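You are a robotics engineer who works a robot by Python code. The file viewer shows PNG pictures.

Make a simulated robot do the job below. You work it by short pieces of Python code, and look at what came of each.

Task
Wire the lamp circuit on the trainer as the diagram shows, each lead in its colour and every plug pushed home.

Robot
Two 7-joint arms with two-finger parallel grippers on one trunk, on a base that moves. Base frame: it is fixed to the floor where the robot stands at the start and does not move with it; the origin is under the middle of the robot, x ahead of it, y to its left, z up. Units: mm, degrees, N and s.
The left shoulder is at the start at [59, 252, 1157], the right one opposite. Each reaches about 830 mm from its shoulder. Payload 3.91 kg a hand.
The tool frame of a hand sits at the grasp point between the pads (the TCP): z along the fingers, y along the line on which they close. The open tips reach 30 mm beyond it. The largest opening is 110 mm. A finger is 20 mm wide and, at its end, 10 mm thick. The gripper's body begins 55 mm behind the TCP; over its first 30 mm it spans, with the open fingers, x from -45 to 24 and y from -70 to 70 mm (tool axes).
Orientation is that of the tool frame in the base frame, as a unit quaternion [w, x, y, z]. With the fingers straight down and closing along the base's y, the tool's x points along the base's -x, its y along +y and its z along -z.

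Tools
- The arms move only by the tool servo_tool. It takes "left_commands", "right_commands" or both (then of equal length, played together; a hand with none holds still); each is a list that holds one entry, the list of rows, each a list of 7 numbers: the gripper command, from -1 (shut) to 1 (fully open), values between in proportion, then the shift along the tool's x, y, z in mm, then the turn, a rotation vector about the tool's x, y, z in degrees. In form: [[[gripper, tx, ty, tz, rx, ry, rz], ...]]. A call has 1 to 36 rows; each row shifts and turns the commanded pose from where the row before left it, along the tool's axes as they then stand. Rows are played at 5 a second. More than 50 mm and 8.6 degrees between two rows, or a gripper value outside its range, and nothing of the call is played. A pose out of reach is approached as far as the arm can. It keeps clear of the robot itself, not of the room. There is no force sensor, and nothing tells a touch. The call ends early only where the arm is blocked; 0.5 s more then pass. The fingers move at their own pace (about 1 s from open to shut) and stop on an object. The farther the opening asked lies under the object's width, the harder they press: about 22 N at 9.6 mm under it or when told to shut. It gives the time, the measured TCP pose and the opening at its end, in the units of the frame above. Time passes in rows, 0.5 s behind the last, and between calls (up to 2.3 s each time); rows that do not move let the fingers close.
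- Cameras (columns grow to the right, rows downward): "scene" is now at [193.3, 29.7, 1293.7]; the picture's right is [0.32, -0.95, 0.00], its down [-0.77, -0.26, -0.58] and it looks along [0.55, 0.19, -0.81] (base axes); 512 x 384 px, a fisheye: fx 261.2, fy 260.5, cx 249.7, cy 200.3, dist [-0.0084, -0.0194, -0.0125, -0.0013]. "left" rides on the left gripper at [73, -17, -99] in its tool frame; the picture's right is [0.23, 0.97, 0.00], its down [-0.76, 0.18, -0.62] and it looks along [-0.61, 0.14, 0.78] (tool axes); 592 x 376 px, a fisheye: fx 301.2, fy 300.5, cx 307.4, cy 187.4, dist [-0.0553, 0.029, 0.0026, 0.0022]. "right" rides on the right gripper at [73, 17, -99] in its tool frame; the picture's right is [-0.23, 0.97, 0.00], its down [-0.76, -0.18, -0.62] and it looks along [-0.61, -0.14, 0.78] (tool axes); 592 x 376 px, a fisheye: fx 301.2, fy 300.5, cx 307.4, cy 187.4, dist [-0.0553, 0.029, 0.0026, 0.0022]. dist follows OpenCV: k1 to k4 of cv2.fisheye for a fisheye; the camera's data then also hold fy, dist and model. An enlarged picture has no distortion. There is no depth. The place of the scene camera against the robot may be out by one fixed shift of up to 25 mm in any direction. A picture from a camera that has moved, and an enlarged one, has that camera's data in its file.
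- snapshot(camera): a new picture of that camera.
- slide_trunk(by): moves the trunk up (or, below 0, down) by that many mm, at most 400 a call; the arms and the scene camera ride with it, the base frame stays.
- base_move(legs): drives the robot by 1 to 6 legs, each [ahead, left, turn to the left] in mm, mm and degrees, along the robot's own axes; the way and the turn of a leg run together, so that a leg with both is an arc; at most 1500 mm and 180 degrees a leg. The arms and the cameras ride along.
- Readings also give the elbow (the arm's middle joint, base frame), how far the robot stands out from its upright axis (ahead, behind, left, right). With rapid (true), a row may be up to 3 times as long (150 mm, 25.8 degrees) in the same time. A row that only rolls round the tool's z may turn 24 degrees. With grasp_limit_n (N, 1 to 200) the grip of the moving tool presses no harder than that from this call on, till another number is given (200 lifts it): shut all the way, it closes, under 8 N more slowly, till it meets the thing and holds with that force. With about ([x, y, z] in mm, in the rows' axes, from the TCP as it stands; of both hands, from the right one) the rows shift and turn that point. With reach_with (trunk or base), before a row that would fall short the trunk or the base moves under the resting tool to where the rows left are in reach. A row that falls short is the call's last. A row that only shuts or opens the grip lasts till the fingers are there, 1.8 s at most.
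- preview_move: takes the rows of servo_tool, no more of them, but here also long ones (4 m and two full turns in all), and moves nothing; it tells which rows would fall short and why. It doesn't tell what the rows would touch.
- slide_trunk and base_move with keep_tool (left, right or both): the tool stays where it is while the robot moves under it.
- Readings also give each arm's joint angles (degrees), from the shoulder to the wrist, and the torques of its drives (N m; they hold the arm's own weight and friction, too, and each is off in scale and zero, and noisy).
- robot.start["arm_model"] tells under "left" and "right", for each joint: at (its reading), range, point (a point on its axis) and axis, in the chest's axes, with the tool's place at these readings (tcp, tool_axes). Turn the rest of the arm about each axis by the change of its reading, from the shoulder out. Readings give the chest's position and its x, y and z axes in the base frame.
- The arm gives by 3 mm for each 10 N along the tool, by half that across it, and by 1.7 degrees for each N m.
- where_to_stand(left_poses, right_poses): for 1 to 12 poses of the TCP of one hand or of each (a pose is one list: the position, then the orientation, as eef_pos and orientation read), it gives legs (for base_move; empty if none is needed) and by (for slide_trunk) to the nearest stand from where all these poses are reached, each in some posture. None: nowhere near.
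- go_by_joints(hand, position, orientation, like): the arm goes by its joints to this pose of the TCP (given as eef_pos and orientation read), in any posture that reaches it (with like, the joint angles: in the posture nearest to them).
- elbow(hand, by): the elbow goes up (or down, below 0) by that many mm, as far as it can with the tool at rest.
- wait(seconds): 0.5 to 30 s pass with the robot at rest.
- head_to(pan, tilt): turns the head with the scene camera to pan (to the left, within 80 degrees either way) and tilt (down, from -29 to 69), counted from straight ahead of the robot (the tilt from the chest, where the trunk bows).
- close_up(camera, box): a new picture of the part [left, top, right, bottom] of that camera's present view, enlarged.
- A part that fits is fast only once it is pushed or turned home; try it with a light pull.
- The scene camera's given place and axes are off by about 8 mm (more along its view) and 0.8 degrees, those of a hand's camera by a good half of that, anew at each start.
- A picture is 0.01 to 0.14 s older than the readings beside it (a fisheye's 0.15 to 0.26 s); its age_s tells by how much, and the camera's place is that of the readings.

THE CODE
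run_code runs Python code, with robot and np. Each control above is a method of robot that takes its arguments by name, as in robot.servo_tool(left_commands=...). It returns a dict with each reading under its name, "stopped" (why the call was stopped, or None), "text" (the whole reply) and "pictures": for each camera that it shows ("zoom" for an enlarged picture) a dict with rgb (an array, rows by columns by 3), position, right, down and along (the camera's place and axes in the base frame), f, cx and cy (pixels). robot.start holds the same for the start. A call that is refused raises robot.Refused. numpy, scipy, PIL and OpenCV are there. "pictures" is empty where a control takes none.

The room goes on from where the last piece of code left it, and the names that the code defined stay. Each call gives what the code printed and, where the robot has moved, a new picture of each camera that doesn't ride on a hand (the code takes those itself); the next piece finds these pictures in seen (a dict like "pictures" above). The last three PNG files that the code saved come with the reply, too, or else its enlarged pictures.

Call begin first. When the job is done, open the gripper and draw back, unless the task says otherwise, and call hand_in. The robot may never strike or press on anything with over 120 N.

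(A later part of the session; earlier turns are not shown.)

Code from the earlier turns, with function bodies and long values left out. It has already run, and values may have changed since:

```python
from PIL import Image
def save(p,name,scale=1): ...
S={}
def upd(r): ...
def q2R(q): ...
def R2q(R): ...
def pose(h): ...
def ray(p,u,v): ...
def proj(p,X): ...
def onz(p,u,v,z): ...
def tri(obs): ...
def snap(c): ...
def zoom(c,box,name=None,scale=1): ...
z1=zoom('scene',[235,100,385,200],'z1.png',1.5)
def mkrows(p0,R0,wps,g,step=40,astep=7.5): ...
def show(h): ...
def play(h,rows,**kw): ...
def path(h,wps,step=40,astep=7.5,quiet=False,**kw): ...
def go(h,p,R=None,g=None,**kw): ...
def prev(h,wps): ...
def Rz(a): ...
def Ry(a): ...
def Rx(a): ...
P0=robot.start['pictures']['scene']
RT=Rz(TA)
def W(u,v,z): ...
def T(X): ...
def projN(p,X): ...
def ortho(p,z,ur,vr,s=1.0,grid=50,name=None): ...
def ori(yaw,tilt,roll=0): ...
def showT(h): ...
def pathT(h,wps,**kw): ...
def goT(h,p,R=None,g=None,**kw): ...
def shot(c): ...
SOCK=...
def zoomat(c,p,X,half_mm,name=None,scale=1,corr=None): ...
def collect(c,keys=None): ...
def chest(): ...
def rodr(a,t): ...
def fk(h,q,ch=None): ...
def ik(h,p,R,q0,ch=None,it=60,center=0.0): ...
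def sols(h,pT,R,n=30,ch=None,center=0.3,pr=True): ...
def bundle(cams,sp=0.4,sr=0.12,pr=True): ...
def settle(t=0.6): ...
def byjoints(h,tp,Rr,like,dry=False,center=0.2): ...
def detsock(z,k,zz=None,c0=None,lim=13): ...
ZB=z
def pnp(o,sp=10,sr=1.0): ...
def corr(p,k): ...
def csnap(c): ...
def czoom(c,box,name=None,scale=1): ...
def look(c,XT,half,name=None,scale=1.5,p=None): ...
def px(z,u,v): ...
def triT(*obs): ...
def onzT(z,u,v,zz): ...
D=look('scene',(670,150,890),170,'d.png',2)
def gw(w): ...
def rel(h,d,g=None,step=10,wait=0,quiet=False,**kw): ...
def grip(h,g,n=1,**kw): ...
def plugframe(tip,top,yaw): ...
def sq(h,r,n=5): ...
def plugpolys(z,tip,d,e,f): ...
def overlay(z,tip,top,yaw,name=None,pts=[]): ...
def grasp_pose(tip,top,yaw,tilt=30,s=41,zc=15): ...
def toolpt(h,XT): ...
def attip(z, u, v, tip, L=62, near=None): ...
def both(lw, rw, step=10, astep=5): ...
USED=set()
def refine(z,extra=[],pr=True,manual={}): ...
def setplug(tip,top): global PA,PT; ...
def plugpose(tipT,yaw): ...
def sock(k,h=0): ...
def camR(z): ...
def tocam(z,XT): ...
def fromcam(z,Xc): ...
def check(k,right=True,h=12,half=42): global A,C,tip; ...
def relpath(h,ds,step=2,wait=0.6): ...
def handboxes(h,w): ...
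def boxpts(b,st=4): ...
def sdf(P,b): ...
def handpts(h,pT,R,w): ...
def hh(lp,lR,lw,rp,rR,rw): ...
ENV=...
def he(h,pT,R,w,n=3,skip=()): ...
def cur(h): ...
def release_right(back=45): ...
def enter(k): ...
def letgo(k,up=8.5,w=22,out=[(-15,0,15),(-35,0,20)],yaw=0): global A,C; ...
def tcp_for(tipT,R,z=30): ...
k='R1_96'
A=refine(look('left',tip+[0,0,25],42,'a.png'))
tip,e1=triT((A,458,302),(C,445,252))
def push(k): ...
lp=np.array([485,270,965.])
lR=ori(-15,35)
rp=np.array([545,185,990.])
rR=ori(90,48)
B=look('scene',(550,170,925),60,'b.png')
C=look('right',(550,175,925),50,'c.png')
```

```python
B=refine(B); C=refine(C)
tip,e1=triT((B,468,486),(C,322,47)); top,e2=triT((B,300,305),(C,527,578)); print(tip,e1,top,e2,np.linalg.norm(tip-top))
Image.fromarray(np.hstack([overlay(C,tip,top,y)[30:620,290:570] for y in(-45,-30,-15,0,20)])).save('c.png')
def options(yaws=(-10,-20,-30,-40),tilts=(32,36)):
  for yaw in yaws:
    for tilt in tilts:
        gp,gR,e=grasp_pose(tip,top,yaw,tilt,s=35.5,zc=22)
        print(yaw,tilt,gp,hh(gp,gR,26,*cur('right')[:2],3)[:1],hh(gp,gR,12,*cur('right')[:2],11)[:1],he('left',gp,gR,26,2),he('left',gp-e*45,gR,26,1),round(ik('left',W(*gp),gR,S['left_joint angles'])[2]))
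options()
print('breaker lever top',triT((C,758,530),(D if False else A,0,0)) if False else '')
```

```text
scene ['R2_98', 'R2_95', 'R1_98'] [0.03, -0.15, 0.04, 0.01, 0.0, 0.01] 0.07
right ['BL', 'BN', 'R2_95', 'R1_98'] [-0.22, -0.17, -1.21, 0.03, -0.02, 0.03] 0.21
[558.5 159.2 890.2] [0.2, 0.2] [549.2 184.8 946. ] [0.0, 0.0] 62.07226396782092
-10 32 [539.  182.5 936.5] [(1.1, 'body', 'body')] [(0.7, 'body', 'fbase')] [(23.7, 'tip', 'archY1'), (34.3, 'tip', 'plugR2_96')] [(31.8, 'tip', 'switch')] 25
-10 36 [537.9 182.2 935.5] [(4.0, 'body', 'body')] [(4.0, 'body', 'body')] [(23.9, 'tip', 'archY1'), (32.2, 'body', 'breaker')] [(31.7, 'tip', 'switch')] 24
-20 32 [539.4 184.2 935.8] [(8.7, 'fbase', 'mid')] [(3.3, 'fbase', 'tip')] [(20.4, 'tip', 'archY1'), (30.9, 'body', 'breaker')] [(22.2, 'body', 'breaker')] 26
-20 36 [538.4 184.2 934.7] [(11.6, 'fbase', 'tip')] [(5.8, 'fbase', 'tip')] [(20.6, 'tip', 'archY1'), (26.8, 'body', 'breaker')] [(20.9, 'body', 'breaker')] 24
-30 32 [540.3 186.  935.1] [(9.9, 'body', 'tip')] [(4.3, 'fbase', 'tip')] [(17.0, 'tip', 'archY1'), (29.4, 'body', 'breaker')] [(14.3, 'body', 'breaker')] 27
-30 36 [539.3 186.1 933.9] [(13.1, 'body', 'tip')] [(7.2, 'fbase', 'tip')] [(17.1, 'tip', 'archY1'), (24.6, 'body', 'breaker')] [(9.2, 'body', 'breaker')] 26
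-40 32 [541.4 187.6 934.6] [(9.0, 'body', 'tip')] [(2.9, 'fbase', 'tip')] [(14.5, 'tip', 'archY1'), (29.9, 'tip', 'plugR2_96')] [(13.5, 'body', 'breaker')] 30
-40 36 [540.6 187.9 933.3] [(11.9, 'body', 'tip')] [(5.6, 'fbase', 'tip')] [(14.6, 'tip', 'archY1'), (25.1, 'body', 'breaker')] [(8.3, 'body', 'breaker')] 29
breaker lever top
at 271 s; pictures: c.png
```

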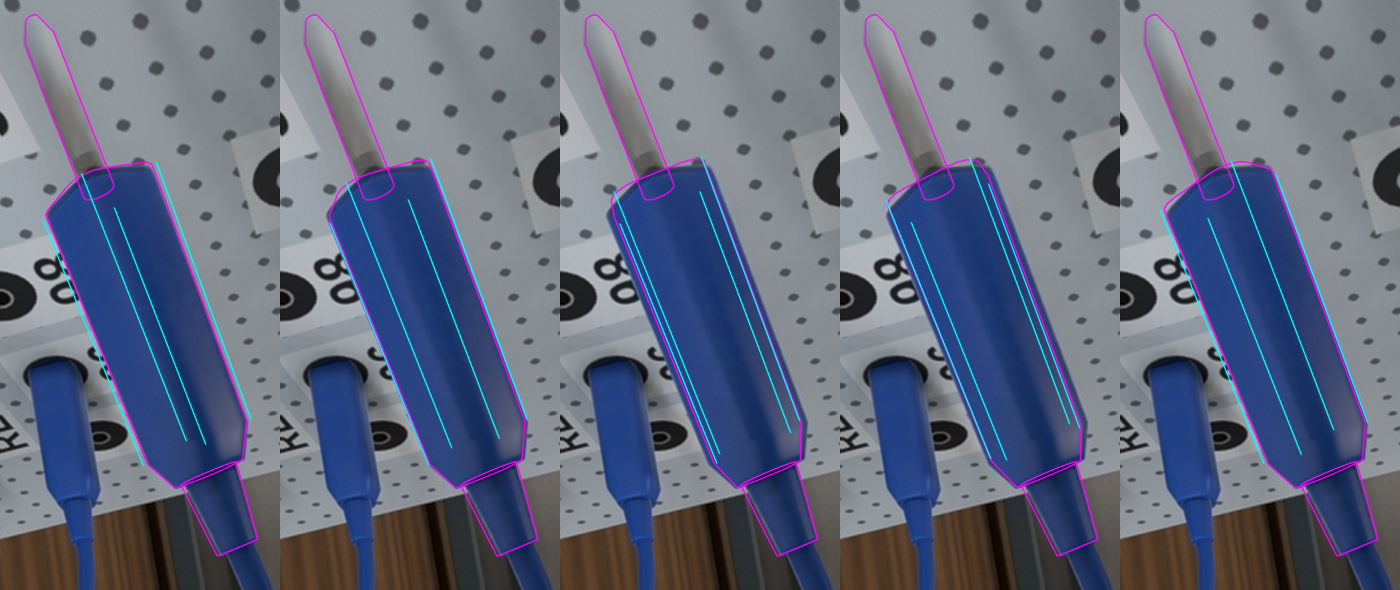

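```python
L_=look('left',(515,340,890),45,'a.png')
print([ (zz,onzT(C,760,536,zz)) for zz in (885,890,895,900)])
print(proj(P0,W(515,345,893)))
zs=corr(z1,np.zeros(6))
```

```text
[(885, array([501.5, 340.5, 885. ])), (890, array([502.8, 328.1, 890. ])), (895, array([504.1, 315.7, 895. ])), (900, array([505.4, 303.3, 900. ]))]
[ 74.3 194.7]
at 271 s; pictures: a.png
```

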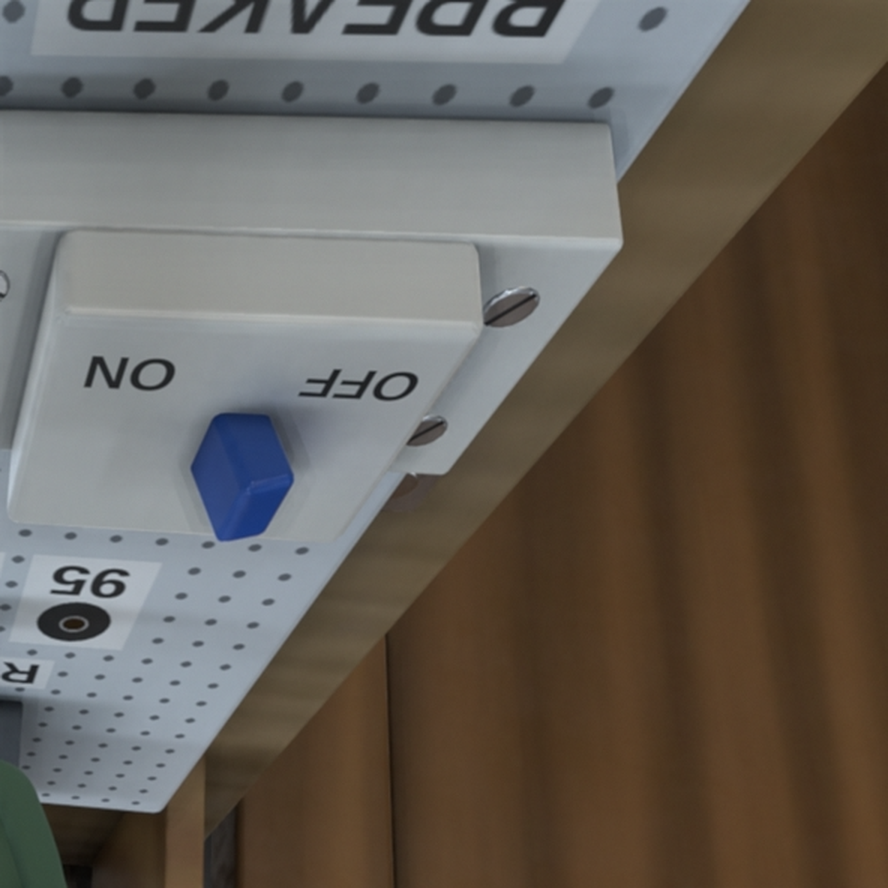

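```python
print('lever',triT((C,780,531),(L_,250,490)),'block corner',triT((C,836,417),(L_,66,312)))
ENV['breaker']=[(478,536),(283,372),(849,881)]; ENV['lever']=[(494,516),(320,345),(880,893)]
gp,gR,e=grasp_pose(tip,top,-28,34,s=35.5,zc=22)
print(hh(gp,gR,26,*cur('right')[:2],3),he('left',gp-e*35,gR,26))
goT('left',gp-e*38+[0,0,8],gR,gw(27),step=12,astep=5); settle()
goT('left',gp-e*15,gR,step=8); settle(0.8)
A=refine(look('left',(tip+top)/2,50)); C=refine(look('right',(tip+top)/2,50))
overlay(A,tip,top,-42,'a.png'); overlay(C,tip,top,-42,'c.png');
```

```text
lever (array([499. , 322.5, 894. ]), [1.9, 1.9]) block corner (array([484.8, 295.3, 880.6]), [2.3, 2.3])
[(11.5, 'body', 'tip'), (11.9, 'fbase', 'tip'), (12.2, 'fbase', 'mid')] [(30.7, 'tip', 'switch'), (34.3, 'body', 'breaker'), (39.1, 'body', 'lever')]
left T [506.9 201.  930.7] z [0.617, -0.545, -0.568] x [-0.646, 0.062, -0.761] w 26.9 j [77.9, 52.0, -69.9, 124.4, 35.9, -45.8, 60.3] elb [ 247.3  577.4 1029. ] t 272.8
left T [524.7 189.6 928.2] z [0.619, -0.537, -0.573] x [-0.648, 0.063, -0.759] w 26.9 j [79.3, 48.6, -70.1, 120.5, 37.0, -46.5, 59.0] elb [ 263.8  564.1 1025.3] t 274.4
left ['R2_98'] [1.31, -0.46, -0.3, 0.02, 0.03, 0.01] 0.03
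right ['BL', 'R2_95', 'R1_98'] [-0.19, -0.15, -1.18, 0.03, -0.01, 0.03] 0.21
at 275 s; pictures: scene, a.png, c.png
```

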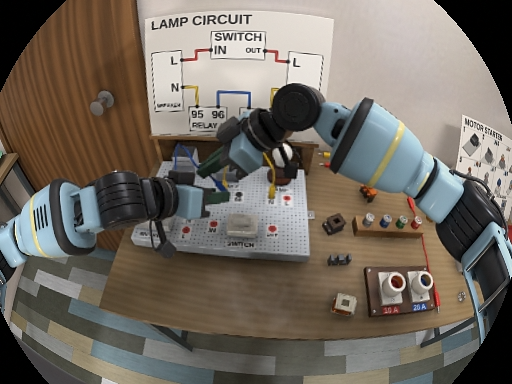

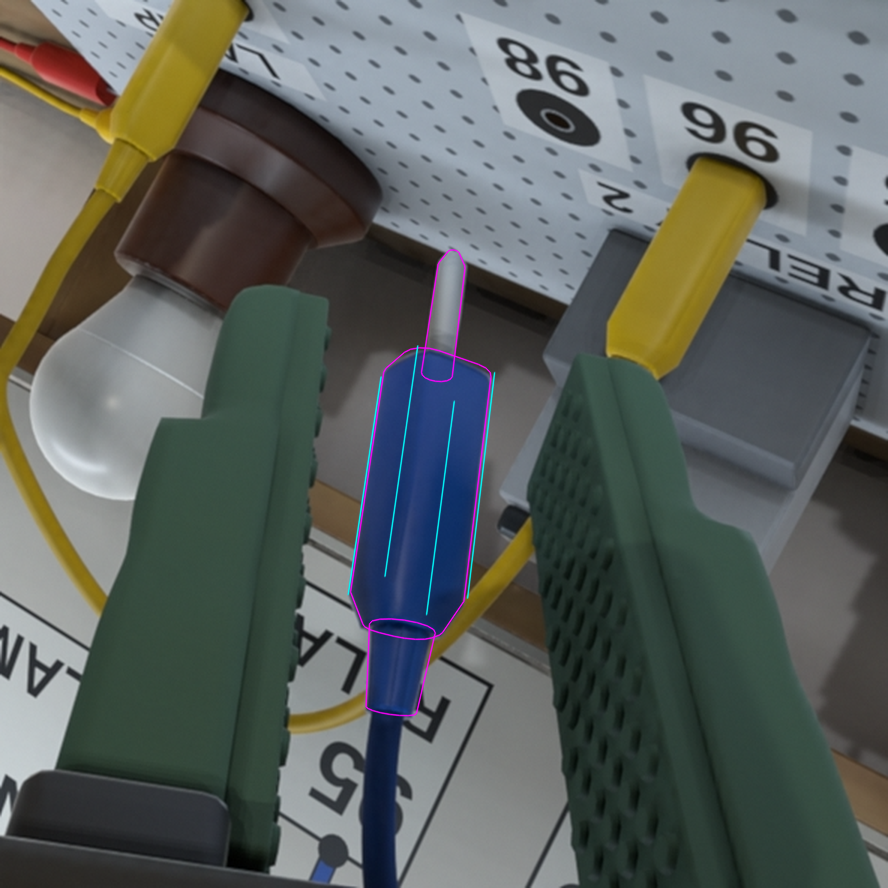

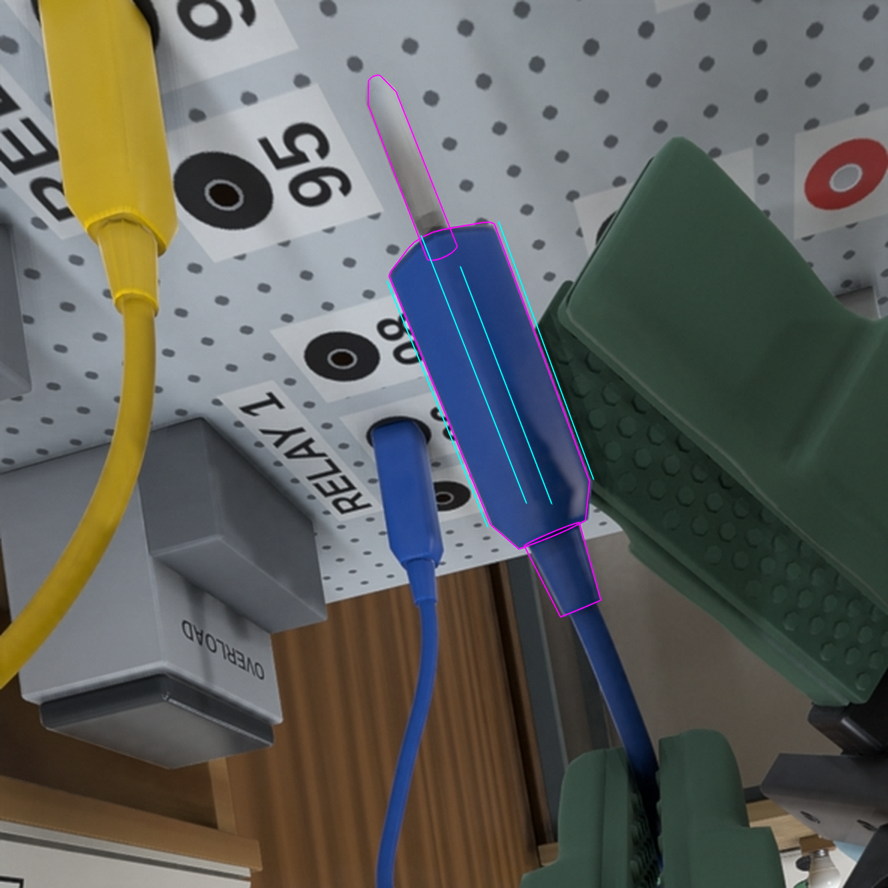

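```python
goT('left',gp,gR,step=5); settle()
print(toolpt('left',tip),toolpt('left',top))
grip('left',gw(18)); grip('left',-1,2); settle()
assert 9<S['left_gripper_width']<15
release_right()
k='R2_95'
rp=np.array([535,70,950.]); rR=ori(72,40)
g2,R2,_=grasp_pose(sock(k,-18),sock(k,44),-8,34,s=35.5,zc=22)
print(he('right',rp,rR,60),hh(g2,R2,12,rp,rR,60),hh(*cur('left'),rp,rR,60),he('left',g2,R2,12,4))
pathT('right',[((525,90,1020),ori(80,42)),(rp,rR,gw(60))],step=12); settle()
A=refine(look('left',(tip+top)/2,50,'a.png')); C=refine(look('right',(tip+top)/2,50,'c.png'))
```

```text
left T [540.1 185.5 935.3] z [0.619, -0.537, -0.573] x [-0.648, 0.063, -0.759] w 26.9 j [81.1, 46.8, -69.9, 117.7, 39.3, -46.5, 57.3] elb [ 272.   556.  1028.6] t 276.2
[20.3  0.1 51.6] [-14.4   0.2   0.1]
width 18.0
width 12.5
width 11.3
right T [ 545.2  151.5 1020.3] z [-0.001, 0.741, -0.672] x [0.001, -0.672, -0.741] w 11.3 j [102.4, 17.4, -73.6, 82.7, 100.5, -58.7, -32.5] elb [ 375.2 -243.4 1097.4] t 281.4
[(8.1, 'fbase', 'archY1'), (33.0, 'tip', 'plugLN'), (46.6, 'tip', 'switch')] [(43.6, 'body', 'tip'), (54.2, 'body', 'mid'), (57.3, 'body', 'tip')] [(58.9, 'mid', 'tip'), (59.9, 'fbase', 'tip'), (62.0, 'tip', 'tip')] [(2.2, 'fbase', 'archY1'), (2.8, 'mid', 'plugR2_96'), (5.3, 'tip', 'board'), (23.0, 'tip', 'relay2')]
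right T [534.2  71.4 949.9] z [0.195, 0.614, -0.764] x [-0.241, -0.725, -0.645] w 59.9 j [100.1, 30.9, -81.5, 99.0, 82.2, -52.9, -6.4] elb [ 351.1 -317.9 1084.1] t 284.4
left ['R2_98'] [-0.13, 0.26, 0.13, -0.01, -0.0, -0.0] 0.01
right ['BN', 'R2_95'] [0.47, -0.54, -0.28, 0.02, 0.01, 0.04] 0.33
at 285 s; pictures: scene, a.png, c.png
```

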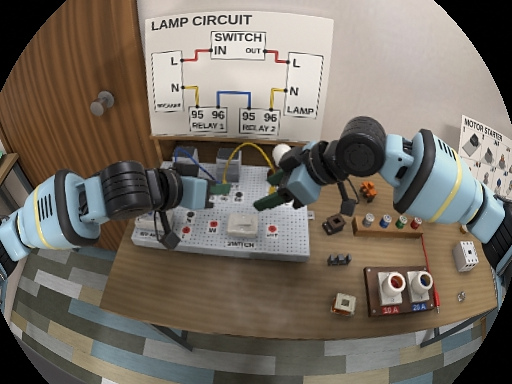

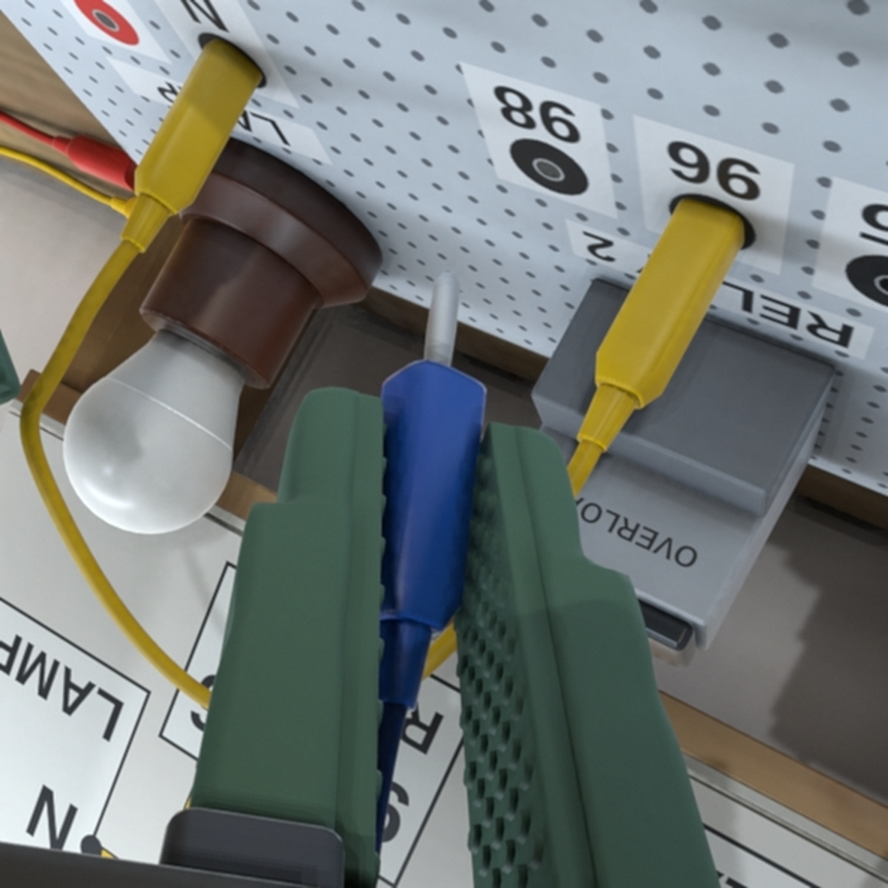

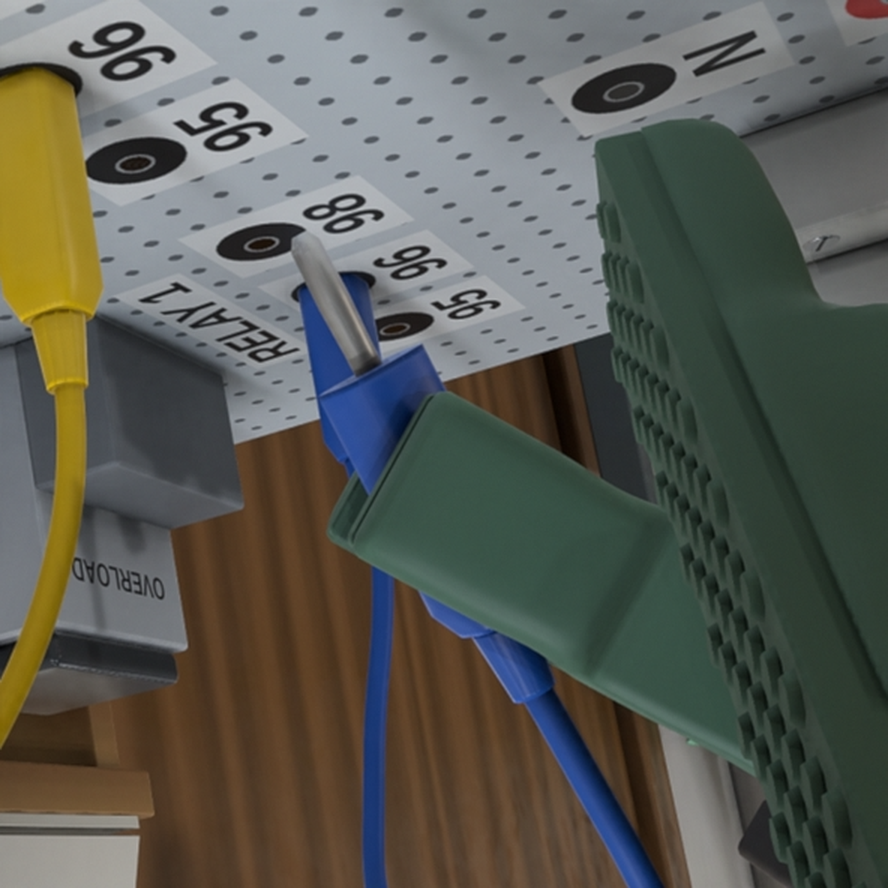

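```python
tip,e1=triT((A,449,271),(C,301,236)); top,e2=triT((A,394,703),(C,533,695)); print(tip,e1,top,e2,np.linalg.norm(tip-top))
setplug(tip,top); TC=tocam(A,tip); TC2=tocam(A,top)
def plugpts(k):
    return np.vstack([np.c_[c+SOCK[k],np.full(len(c),ZB+s)] for s,c in [(s,sq(6.5,3.2)) for s in np.arange(0,33,2)]+[(s,sq(4,4)) for s in np.arange(34,45,2)]+[(s,sq(2,2)) for s in np.arange(46,70,3)]])
def nb(pT,R,w,k):
    Q=(plugpts(k)-pT)@(RT.T@R); return min((round(float(sdf(Q,b).min()),1),n) for n,b in handboxes('left',w))
for yaw in(10,0,-8,-15,-25,-35):
    print(yaw,[(nb(*plugpose(sock(k,h),yaw),12.5,'R2_96')) for h in(10,-5,-18)],nb(*plugpose(sock(k,-18),yaw),18,'R2_96'))
```

```text
[557.9 158.3 890.7] [0.4, 0.4] [548.6 184.  946.4] [0.4, 0.4] 62.018201868879075
PT [20.2 -1.1 51.5] PA [0.558, -0.004, 0.83] angle 33.9
10 [(8.1, 'mid'), (1.6, 'fbase'), (1.9, 'fbase')] (0.3, 'mid')
0 [(8.5, 'mid'), (6.4, 'fbase'), (4.0, 'mid')] (1.3, 'mid')
-8 [(8.4, 'mid'), (6.9, 'mid'), (4.3, 'mid')] (1.5, 'mid')
-15 [(9.0, 'mid'), (7.5, 'mid'), (4.4, 'mid')] (2.2, 'mid')
-25 [(9.6, 'tip'), (6.3, 'tip'), (5.8, 'mid')] (3.7, 'tip')
-35 [(8.1, 'tip'), (5.6, 'tip'), (5.6, 'tip')] (4.4, 'tip')
at 285 s; pictures: none, as the robot has not moved
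```

```python
yw=-20
lp,lR=plugpose(sock(k,42)+[-35,0,0],yw); lp1,_=plugpose(sock(k,30),yw); lp2,_=plugpose(sock(k,10),yw); lp3,_=plugpose(sock(k,-18),yw)
print(he('left',lp3,lR,12,5),hh(lp2,lR,12,*cur('right')))
pathT('left',[(lp,lR),(lp1,lR),(lp2,lR)],step=8,astep=4); settle(0.8)
check(k,h=20,half=50); print(fromcam(A,TC2)-tip)
```

```text
[(4.1, 'mid', 'plugR2_96'), (5.5, 'tip', 'board'), (6.3, 'mid', 'archY1'), (20.7, 'tip', 'relay2'), (29.9, 'cam', 'breaker')] [(58.5, 'body', 'tip'), (69.1, 'body', 'mid'), (75.5, 'body', 'tip')]
left T [590.8 213.3 912.3] z [0.522, -0.193, -0.831] x [-0.78, 0.286, -0.557] w 12.5 j [93.8, 37.0, -77.6, 102.0, 49.8, -68.5, 46.7] elb [ 326.6  513.  1062.1] t 288.3
left ['R2_95', 'R1_98'] [-0.18, 0.34, -0.8, -0.01, 0.01, -0.03] 0.27
tip-socket (rigid grasp) [ 0.5 -0.1  9.6] torques [16.99, 1.44, 6.61, 2.96, -0.67, 0.15, -0.12]
right ['R2_98', 'R2_95', 'R1_98'] [0.55, -0.63, -0.17, -0.0, 0.01, 0.02] 0.38
[ 0.1  0.1 62. ]
at 289 s; pictures: scene, a.png, c.png
```

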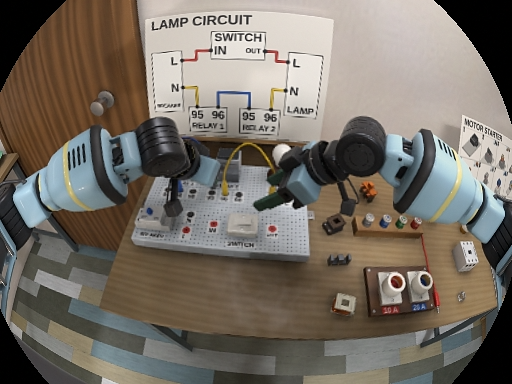

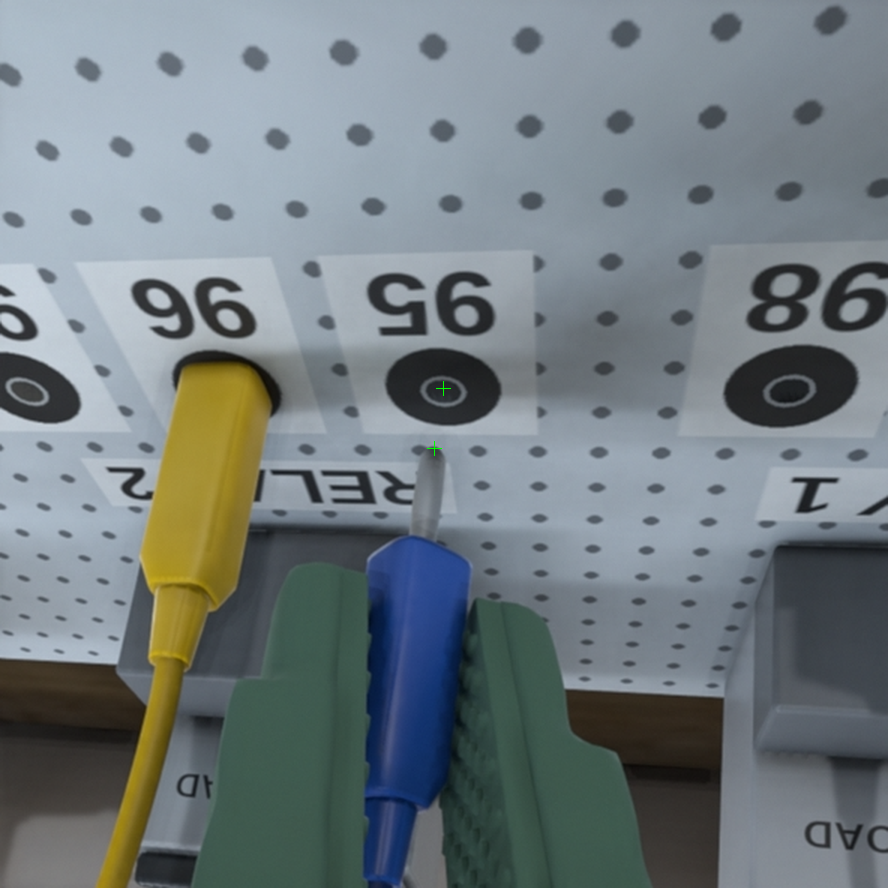

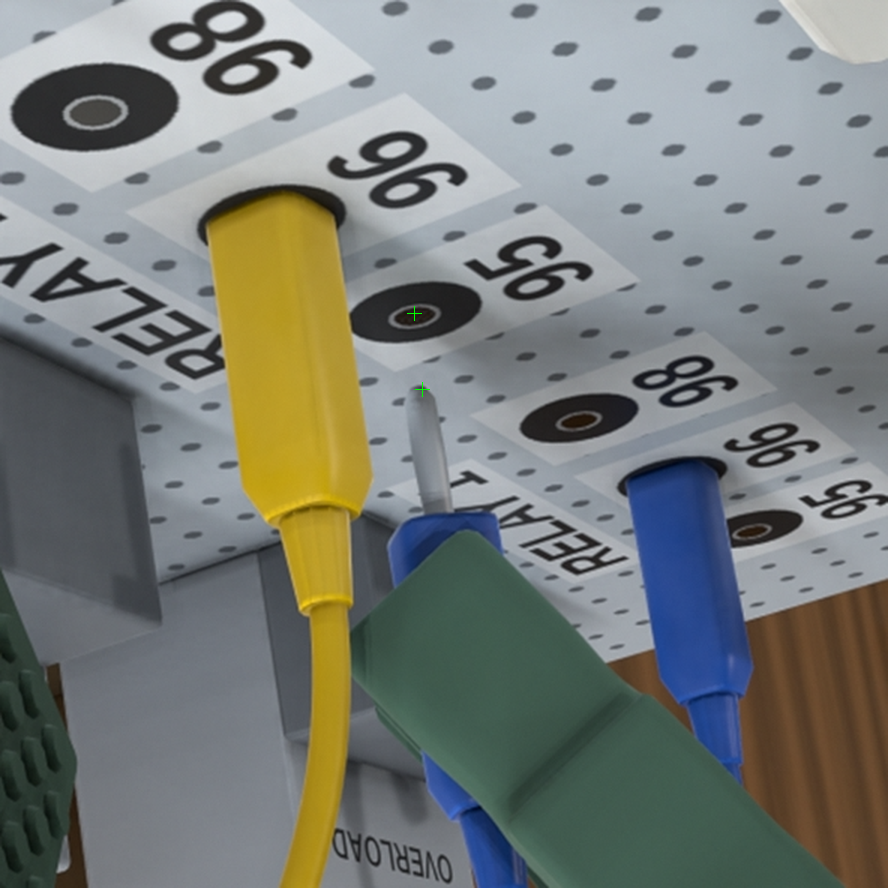

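```python
def check(k,right=True,h=12,half=55):
    global A,C,tip
    A=refine(look('left',sock(k,h),half)); tip=fromcam(A,TC); print('tip-socket (rigid grasp)',tip-sock(k),'torques',S['left_joint torques'])
    overlay(A,None,None,0,'a.png',[tip,sock(k)])
    if right:
        C=refine(look('right',sock(k,h),half)); overlay(C,None,None,0,'c.png',[tip,sock(k)])
tip,e1=triT((A,435,449),(C,421,387)); print(tip-sock(k),e1); TC=tocam(A,tip)
enter(k)
```

```text
[ 0.7 -0.1  9.5] [0.1, 0.1]
left T [590.2 213.9 907.3] z [0.522, -0.193, -0.831] x [-0.78, 0.286, -0.557] w 12.5 j [93.2, 37.1, -77.8, 101.9, 49.2, -68.0, 46.7] elb [ 327.5  507.2 1059.4] t 291.0
left ['R2_98', 'R1_98'] [-0.43, 0.33, 0.56, 0.01, -0.04, 0.12] 0.32
tip-socket (rigid grasp) [-0.1  0.8  3.4] torques [16.99, 1.45, 6.58, 3.02, -0.65, 0.14, -0.12]
left T [590.7 213.  898.8] z [0.522, -0.19, -0.832] x [-0.781, 0.286, -0.555] w 12.5 j [92.4, 36.8, -78.1, 101.3, 48.4, -67.4, 46.8] elb [ 324.8  507.6 1057.3] t 292.8
left ['R2_98', 'R1_98'] [0.52, 0.99, 0.07, -0.0, -0.01, 0.06] 0.17
tip-socket (rigid grasp) [-0.3  0.3 -5.2] torques [16.65, -0.07, 6.43, 3.09, -0.67, 0.47, -0.1]
right ['R2_98', 'R1_98'] [0.5, -0.66, -0.1, 0.01, 0.0, 0.02] 0.15
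at 293 s; pictures: scene, a.png, c.png
```

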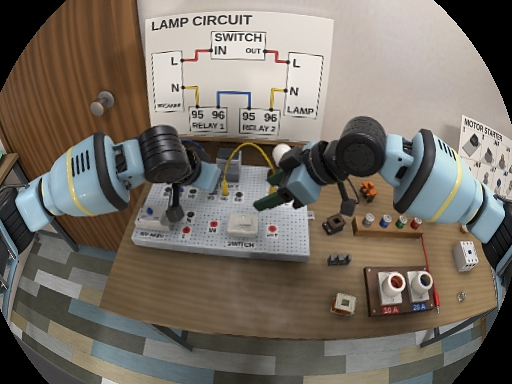

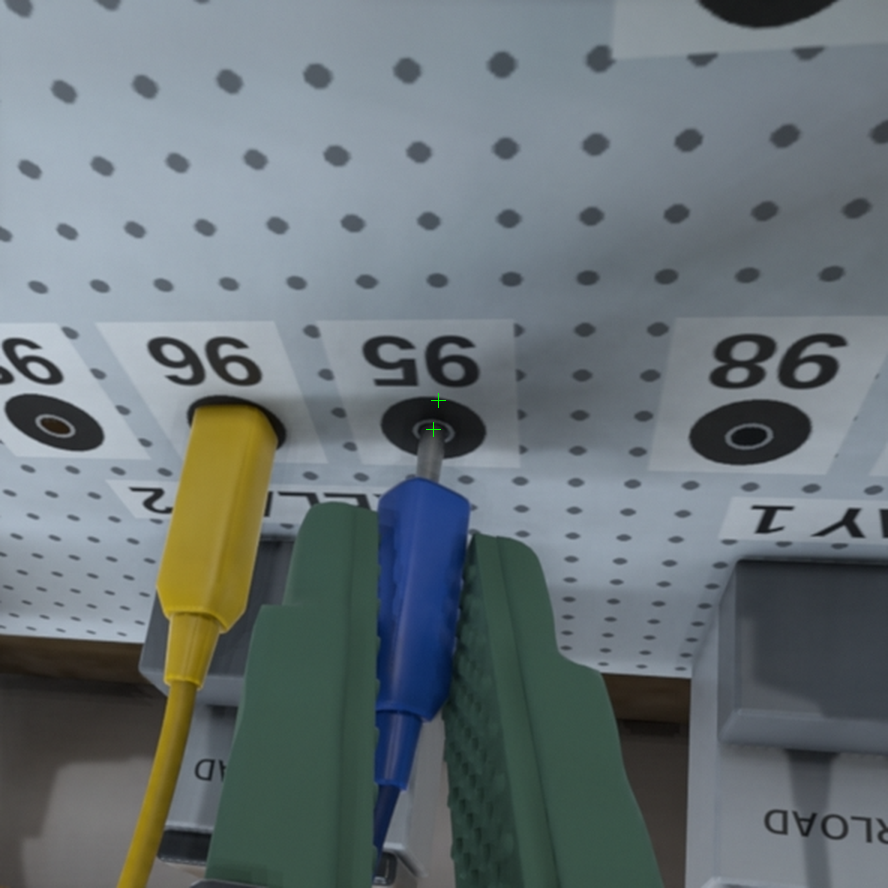

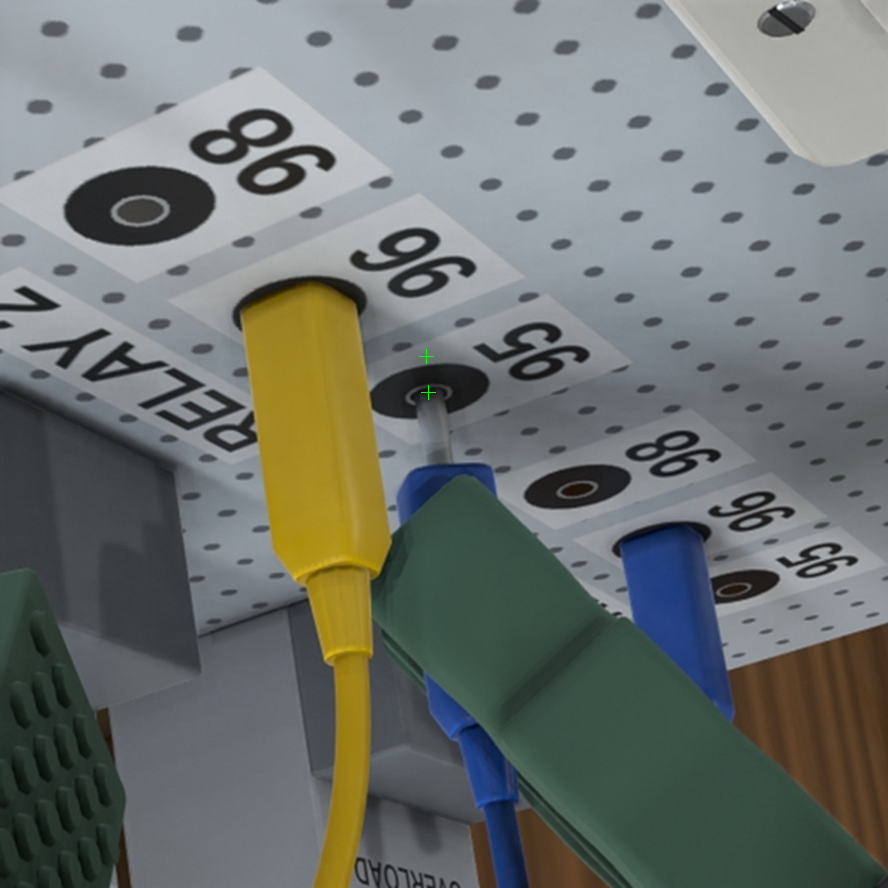

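```python
def head():
    z=T(pose('left')[1][:,2]); z[2]=0; return z/np.linalg.norm(z)
UP=np.array([0,0,1.])
def push(k):
    hd=head(); rest=tip[2]-ZB+21.4
    relpath('left',[-UP*(rest-10),hd*0.8-UP*10],step=2); check(k,right=False); print('w',S['left_gripper_width'])
    relpath('left',[hd*0.4-UP*4],step=1.5); check(k,right=False)
    relpath('left',[hd*0.3-UP*2.5],step=1.5); check(k)
def letgo(k,up=8.5,w=22,out=[(15,15),(35,25)],yaw=0):
    global A,C
    hd=head()
    relpath('left',[-hd*1.4+UP*up],step=3)
    grip('left',gw(w),2)
    relpath('left',[-hd*a+UP*b for a,b in out],step=7); USED.add(k)
    A=refine(look('left',sock(k,20),55)); C=refine(look('right',sock(k,20),55))
    overlay(A,sock(k,-18),sock(k,44),yaw,'a.png'); overlay(C,sock(k,-18),sock(k,44),yaw,'c.png')
push(k)
```

```text
left T [590.  213.6 884.9] z [0.525, -0.19, -0.829] x [-0.777, 0.289, -0.559] w 12.5 j [91.1, 36.5, -78.3, 100.6, 46.8, -66.3, 46.9] elb [ 323.7  509.9 1051.2] t 295.8
left ['R2_98', 'R1_98'] [-1.08, 0.31, 0.46, -0.0, -0.03, 0.03] 0.11
tip-socket (rigid grasp) [ -0.3   0.2 -16.9] torques [12.98, -0.42, 3.89, 2.34, -0.21, 0.38, -0.07]
w 12.5
left T [590.8 212.2 885.4] z [0.525, -0.19, -0.829] x [-0.777, 0.289, -0.559] w 12.5 j [90.9, 36.5, -78.3, 100.4, 46.8, -66.0, 46.7] elb [ 322.2  506.8 1050.4] t 297.1
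left ['R2_98', 'R1_98'] [0.1, -0.46, 0.37, -0.0, 0.01, -0.03] 0.1
tip-socket (rigid grasp) [ -0.1   0.1 -18. ] torques [11.74, -0.07, 2.89, 1.66, -0.23, 0.4, -0.08]
left T [591.  212.2 885.2] z [0.53, -0.194, -0.826] x [-0.774, 0.287, -0.564] w 12.4 j [90.8, 36.5, -78.3, 100.4, 46.4, -65.7, 46.8] elb [ 323.6  505.2 1046.7] t 298.3
left ['R2_98', 'R1_98'] [-0.17, -0.26, 0.83, 0.01, -0.01, 0.04] 0.12
tip-socket (rigid grasp) [  0.5  -0.1 -18.2] torques [9.64, -0.27, 1.22, 1.12, 0.08, 0.17, -0.08]
right ['R2_98'] [-0.61, -0.99, -0.36, 0.03, -0.02, -0.0] 0.07
at 298 s; pictures: scene, a.png, c.png
```

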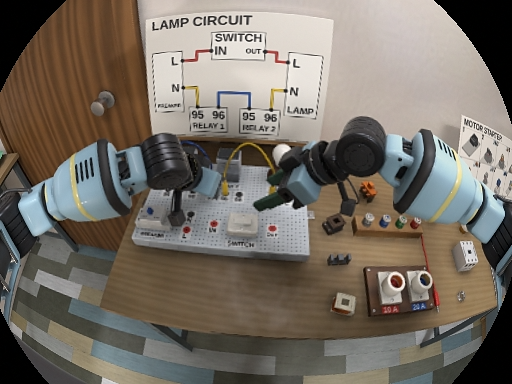

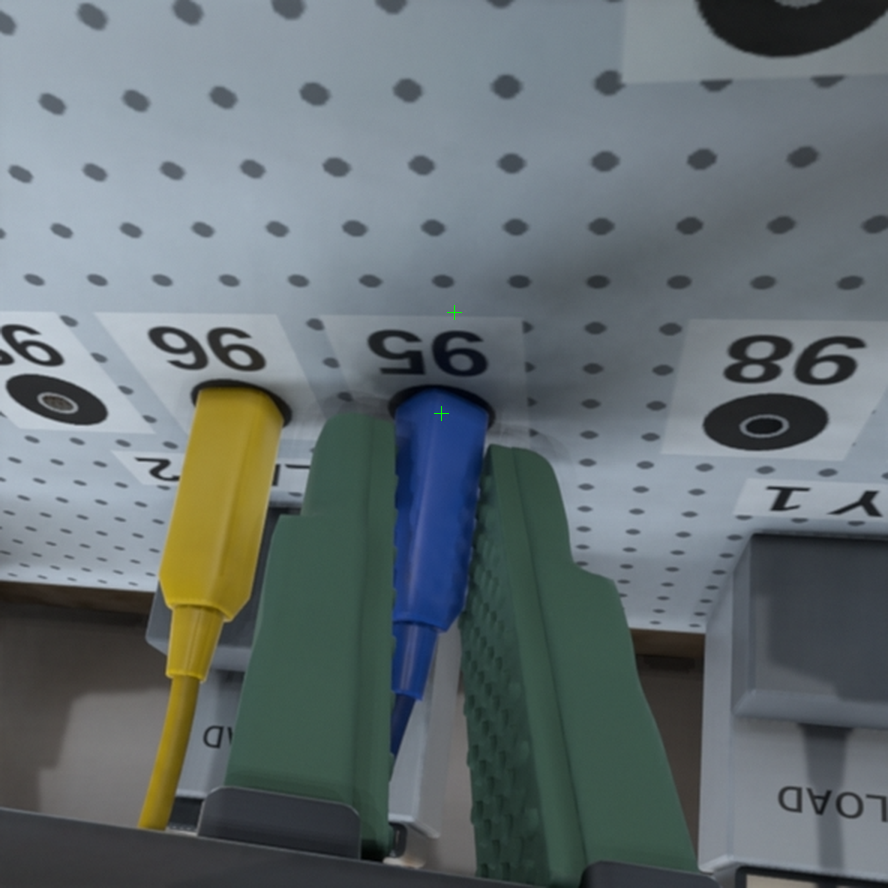

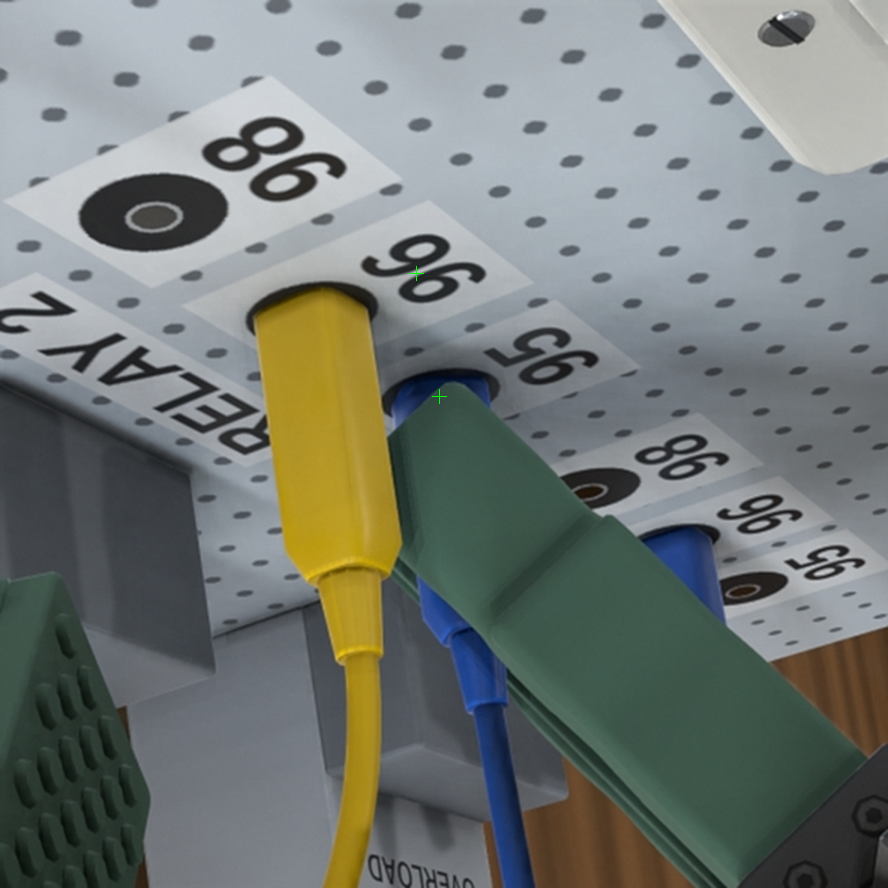

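```python
letgo(k,w=19,yaw=-40)
ENV['archB']=[(592,612),(200,295),(893,995)]
pathT('left',[((490,270,980),ori(-20,33)),((450,330,1010),ori(-20,30),gw(60))],step=25)
pathT('right',[((520,0,1010),ori(72,35)),((560,-200,1010),ori(30,25),gw(30))],step=25); settle()
B=look('scene',(590,200,900),150,'b.png',2)
```

```text
left T [591.2 212.2 885.3] z [0.526, -0.192, -0.828] x [-0.777, 0.286, -0.56] w 12.4 j [90.8, 36.6, -78.1, 100.6, 46.7, -66.0, 46.8] elb [ 320.3  510.  1048.9] t 300.3
width 18.4
left T [544.7 230.9 924.4] z [0.525, -0.192, -0.829] x [-0.778, 0.286, -0.559] w 18.4 j [93.0, 43.6, -77.1, 114.1, 48.7, -71.8, 51.4] elb [ 301.9  541.5 1066.8] t 304.8
left ['R2_98', 'R1_98'] [-0.46, 0.12, -0.19, -0.01, -0.01, -0.03] 0.11
right ['R2_98', 'R1_98'] [-0.77, -0.59, -0.22, 0.03, -0.02, -0.01] 0.05
left T [ 450.1  329.  1009.5] z [0.474, -0.172, -0.864] x [-0.81, 0.299, -0.504] w 59.8 j [98.1, 67.1, -68.6, 134.7, 68.0, -77.8, 46.8] elb [ 213.6  629.8 1124.2] t 306.9
right T [ 560.6 -199.8 1010.4] z [0.368, 0.212, -0.905] x [-0.782, -0.457, -0.424] w 30.3 j [110.8, 58.4, -80.7, 104.8, 82.3, -72.0, 16.6] elb [ 258.  -438.5 1151.5] t 310.1
at 311 s; pictures: scene, a.png, c.png, b.png
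```

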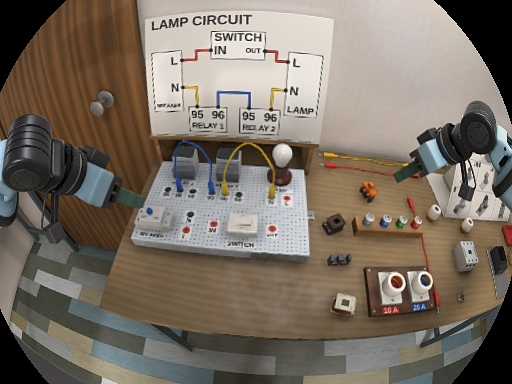

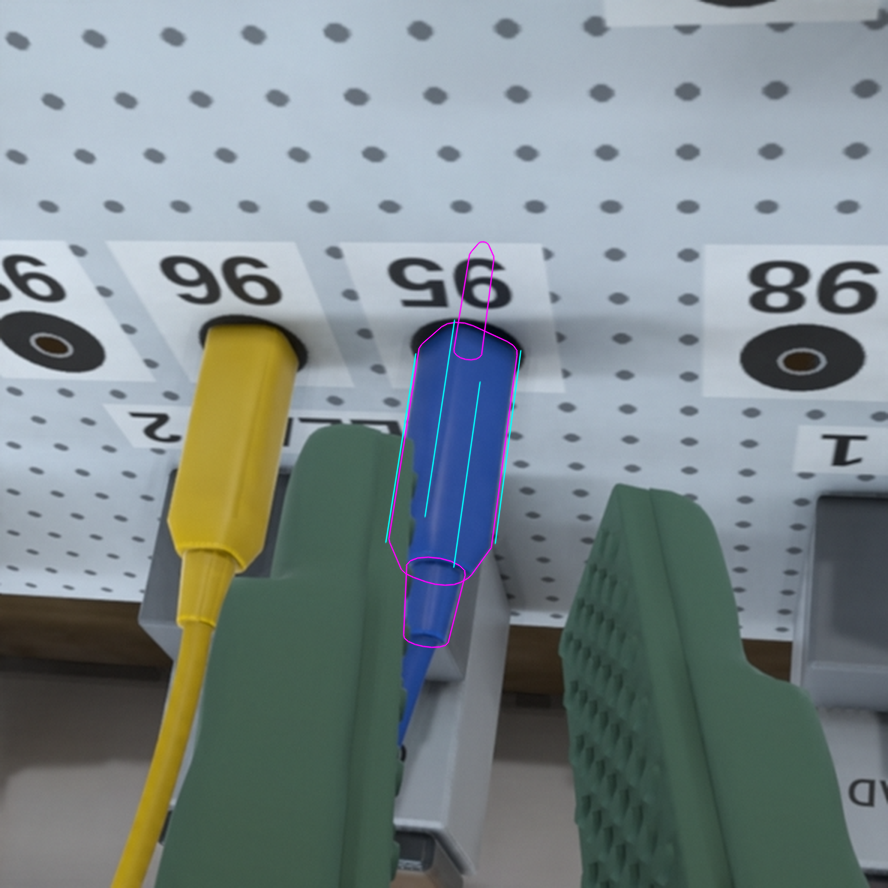

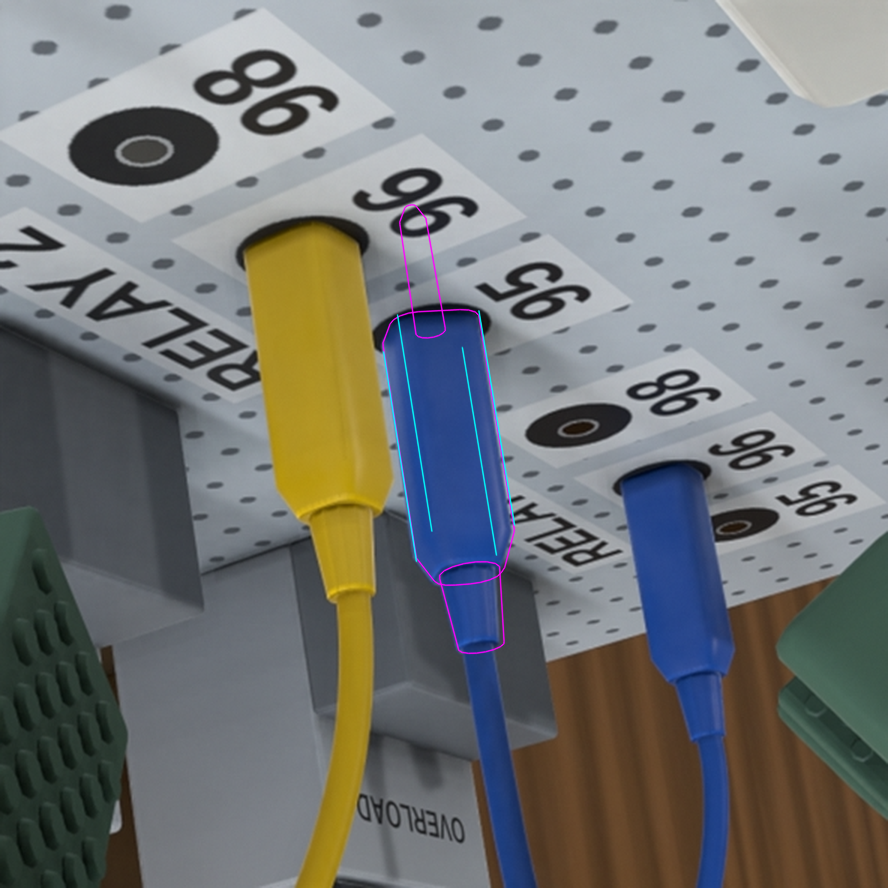

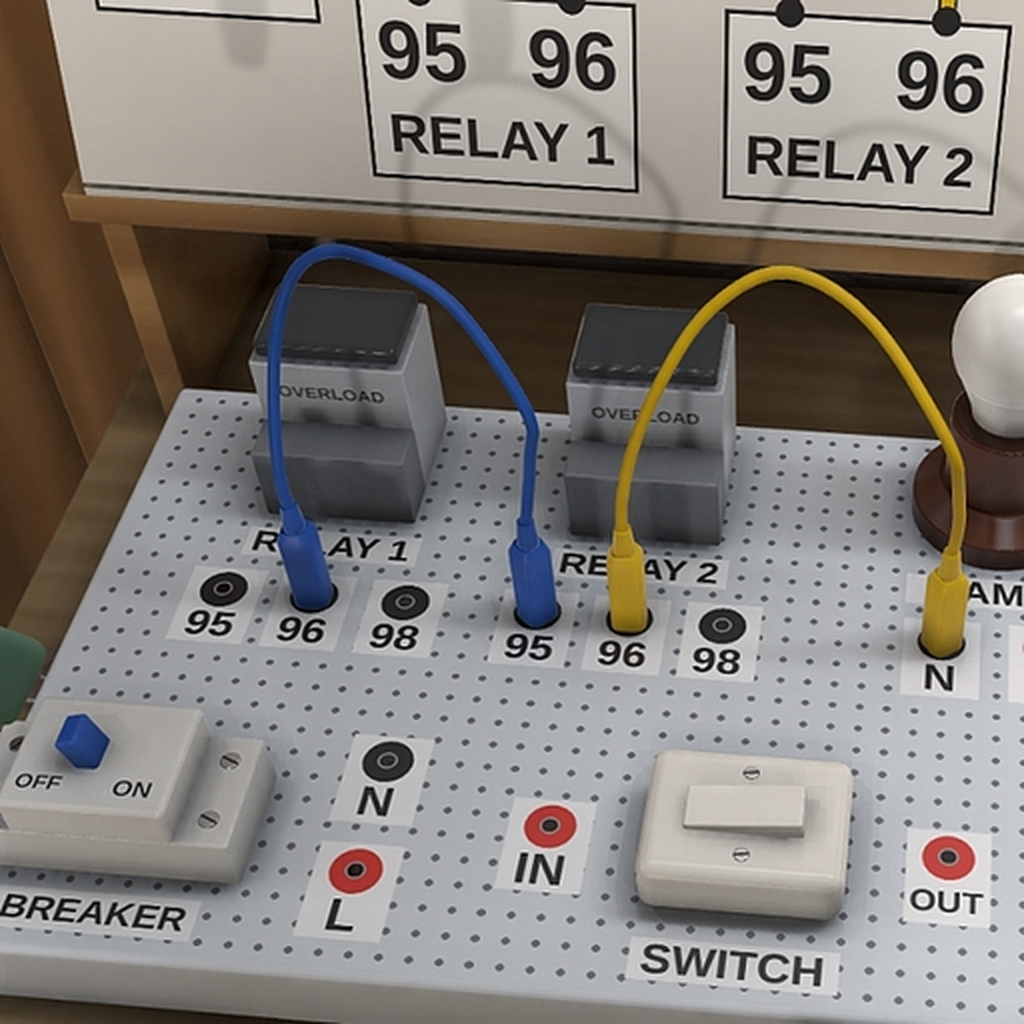

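```python
A=look('right',(800,-110,830),130,'a.png',1.6)
goT('right',(640,-250,1000),ori(75,15),step=25); settle()
C=look('right',(800,-110,830),130,'c.png',1.6)
pr_=csnap('right'); save(pr_,'r.png',1.6)
```

```text
right T [ 639.1 -249.7  999. ] z [0.064, 0.251, -0.966] x [-0.243, -0.935, -0.259] w 30.3 j [112.0, 41.1, -79.9, 60.5, 96.8, -87.9, -56.1] elb [ 326.4 -365.3 1152.6] t 312.5
at 313 s; pictures: scene, a.png, c.png, r.png
```

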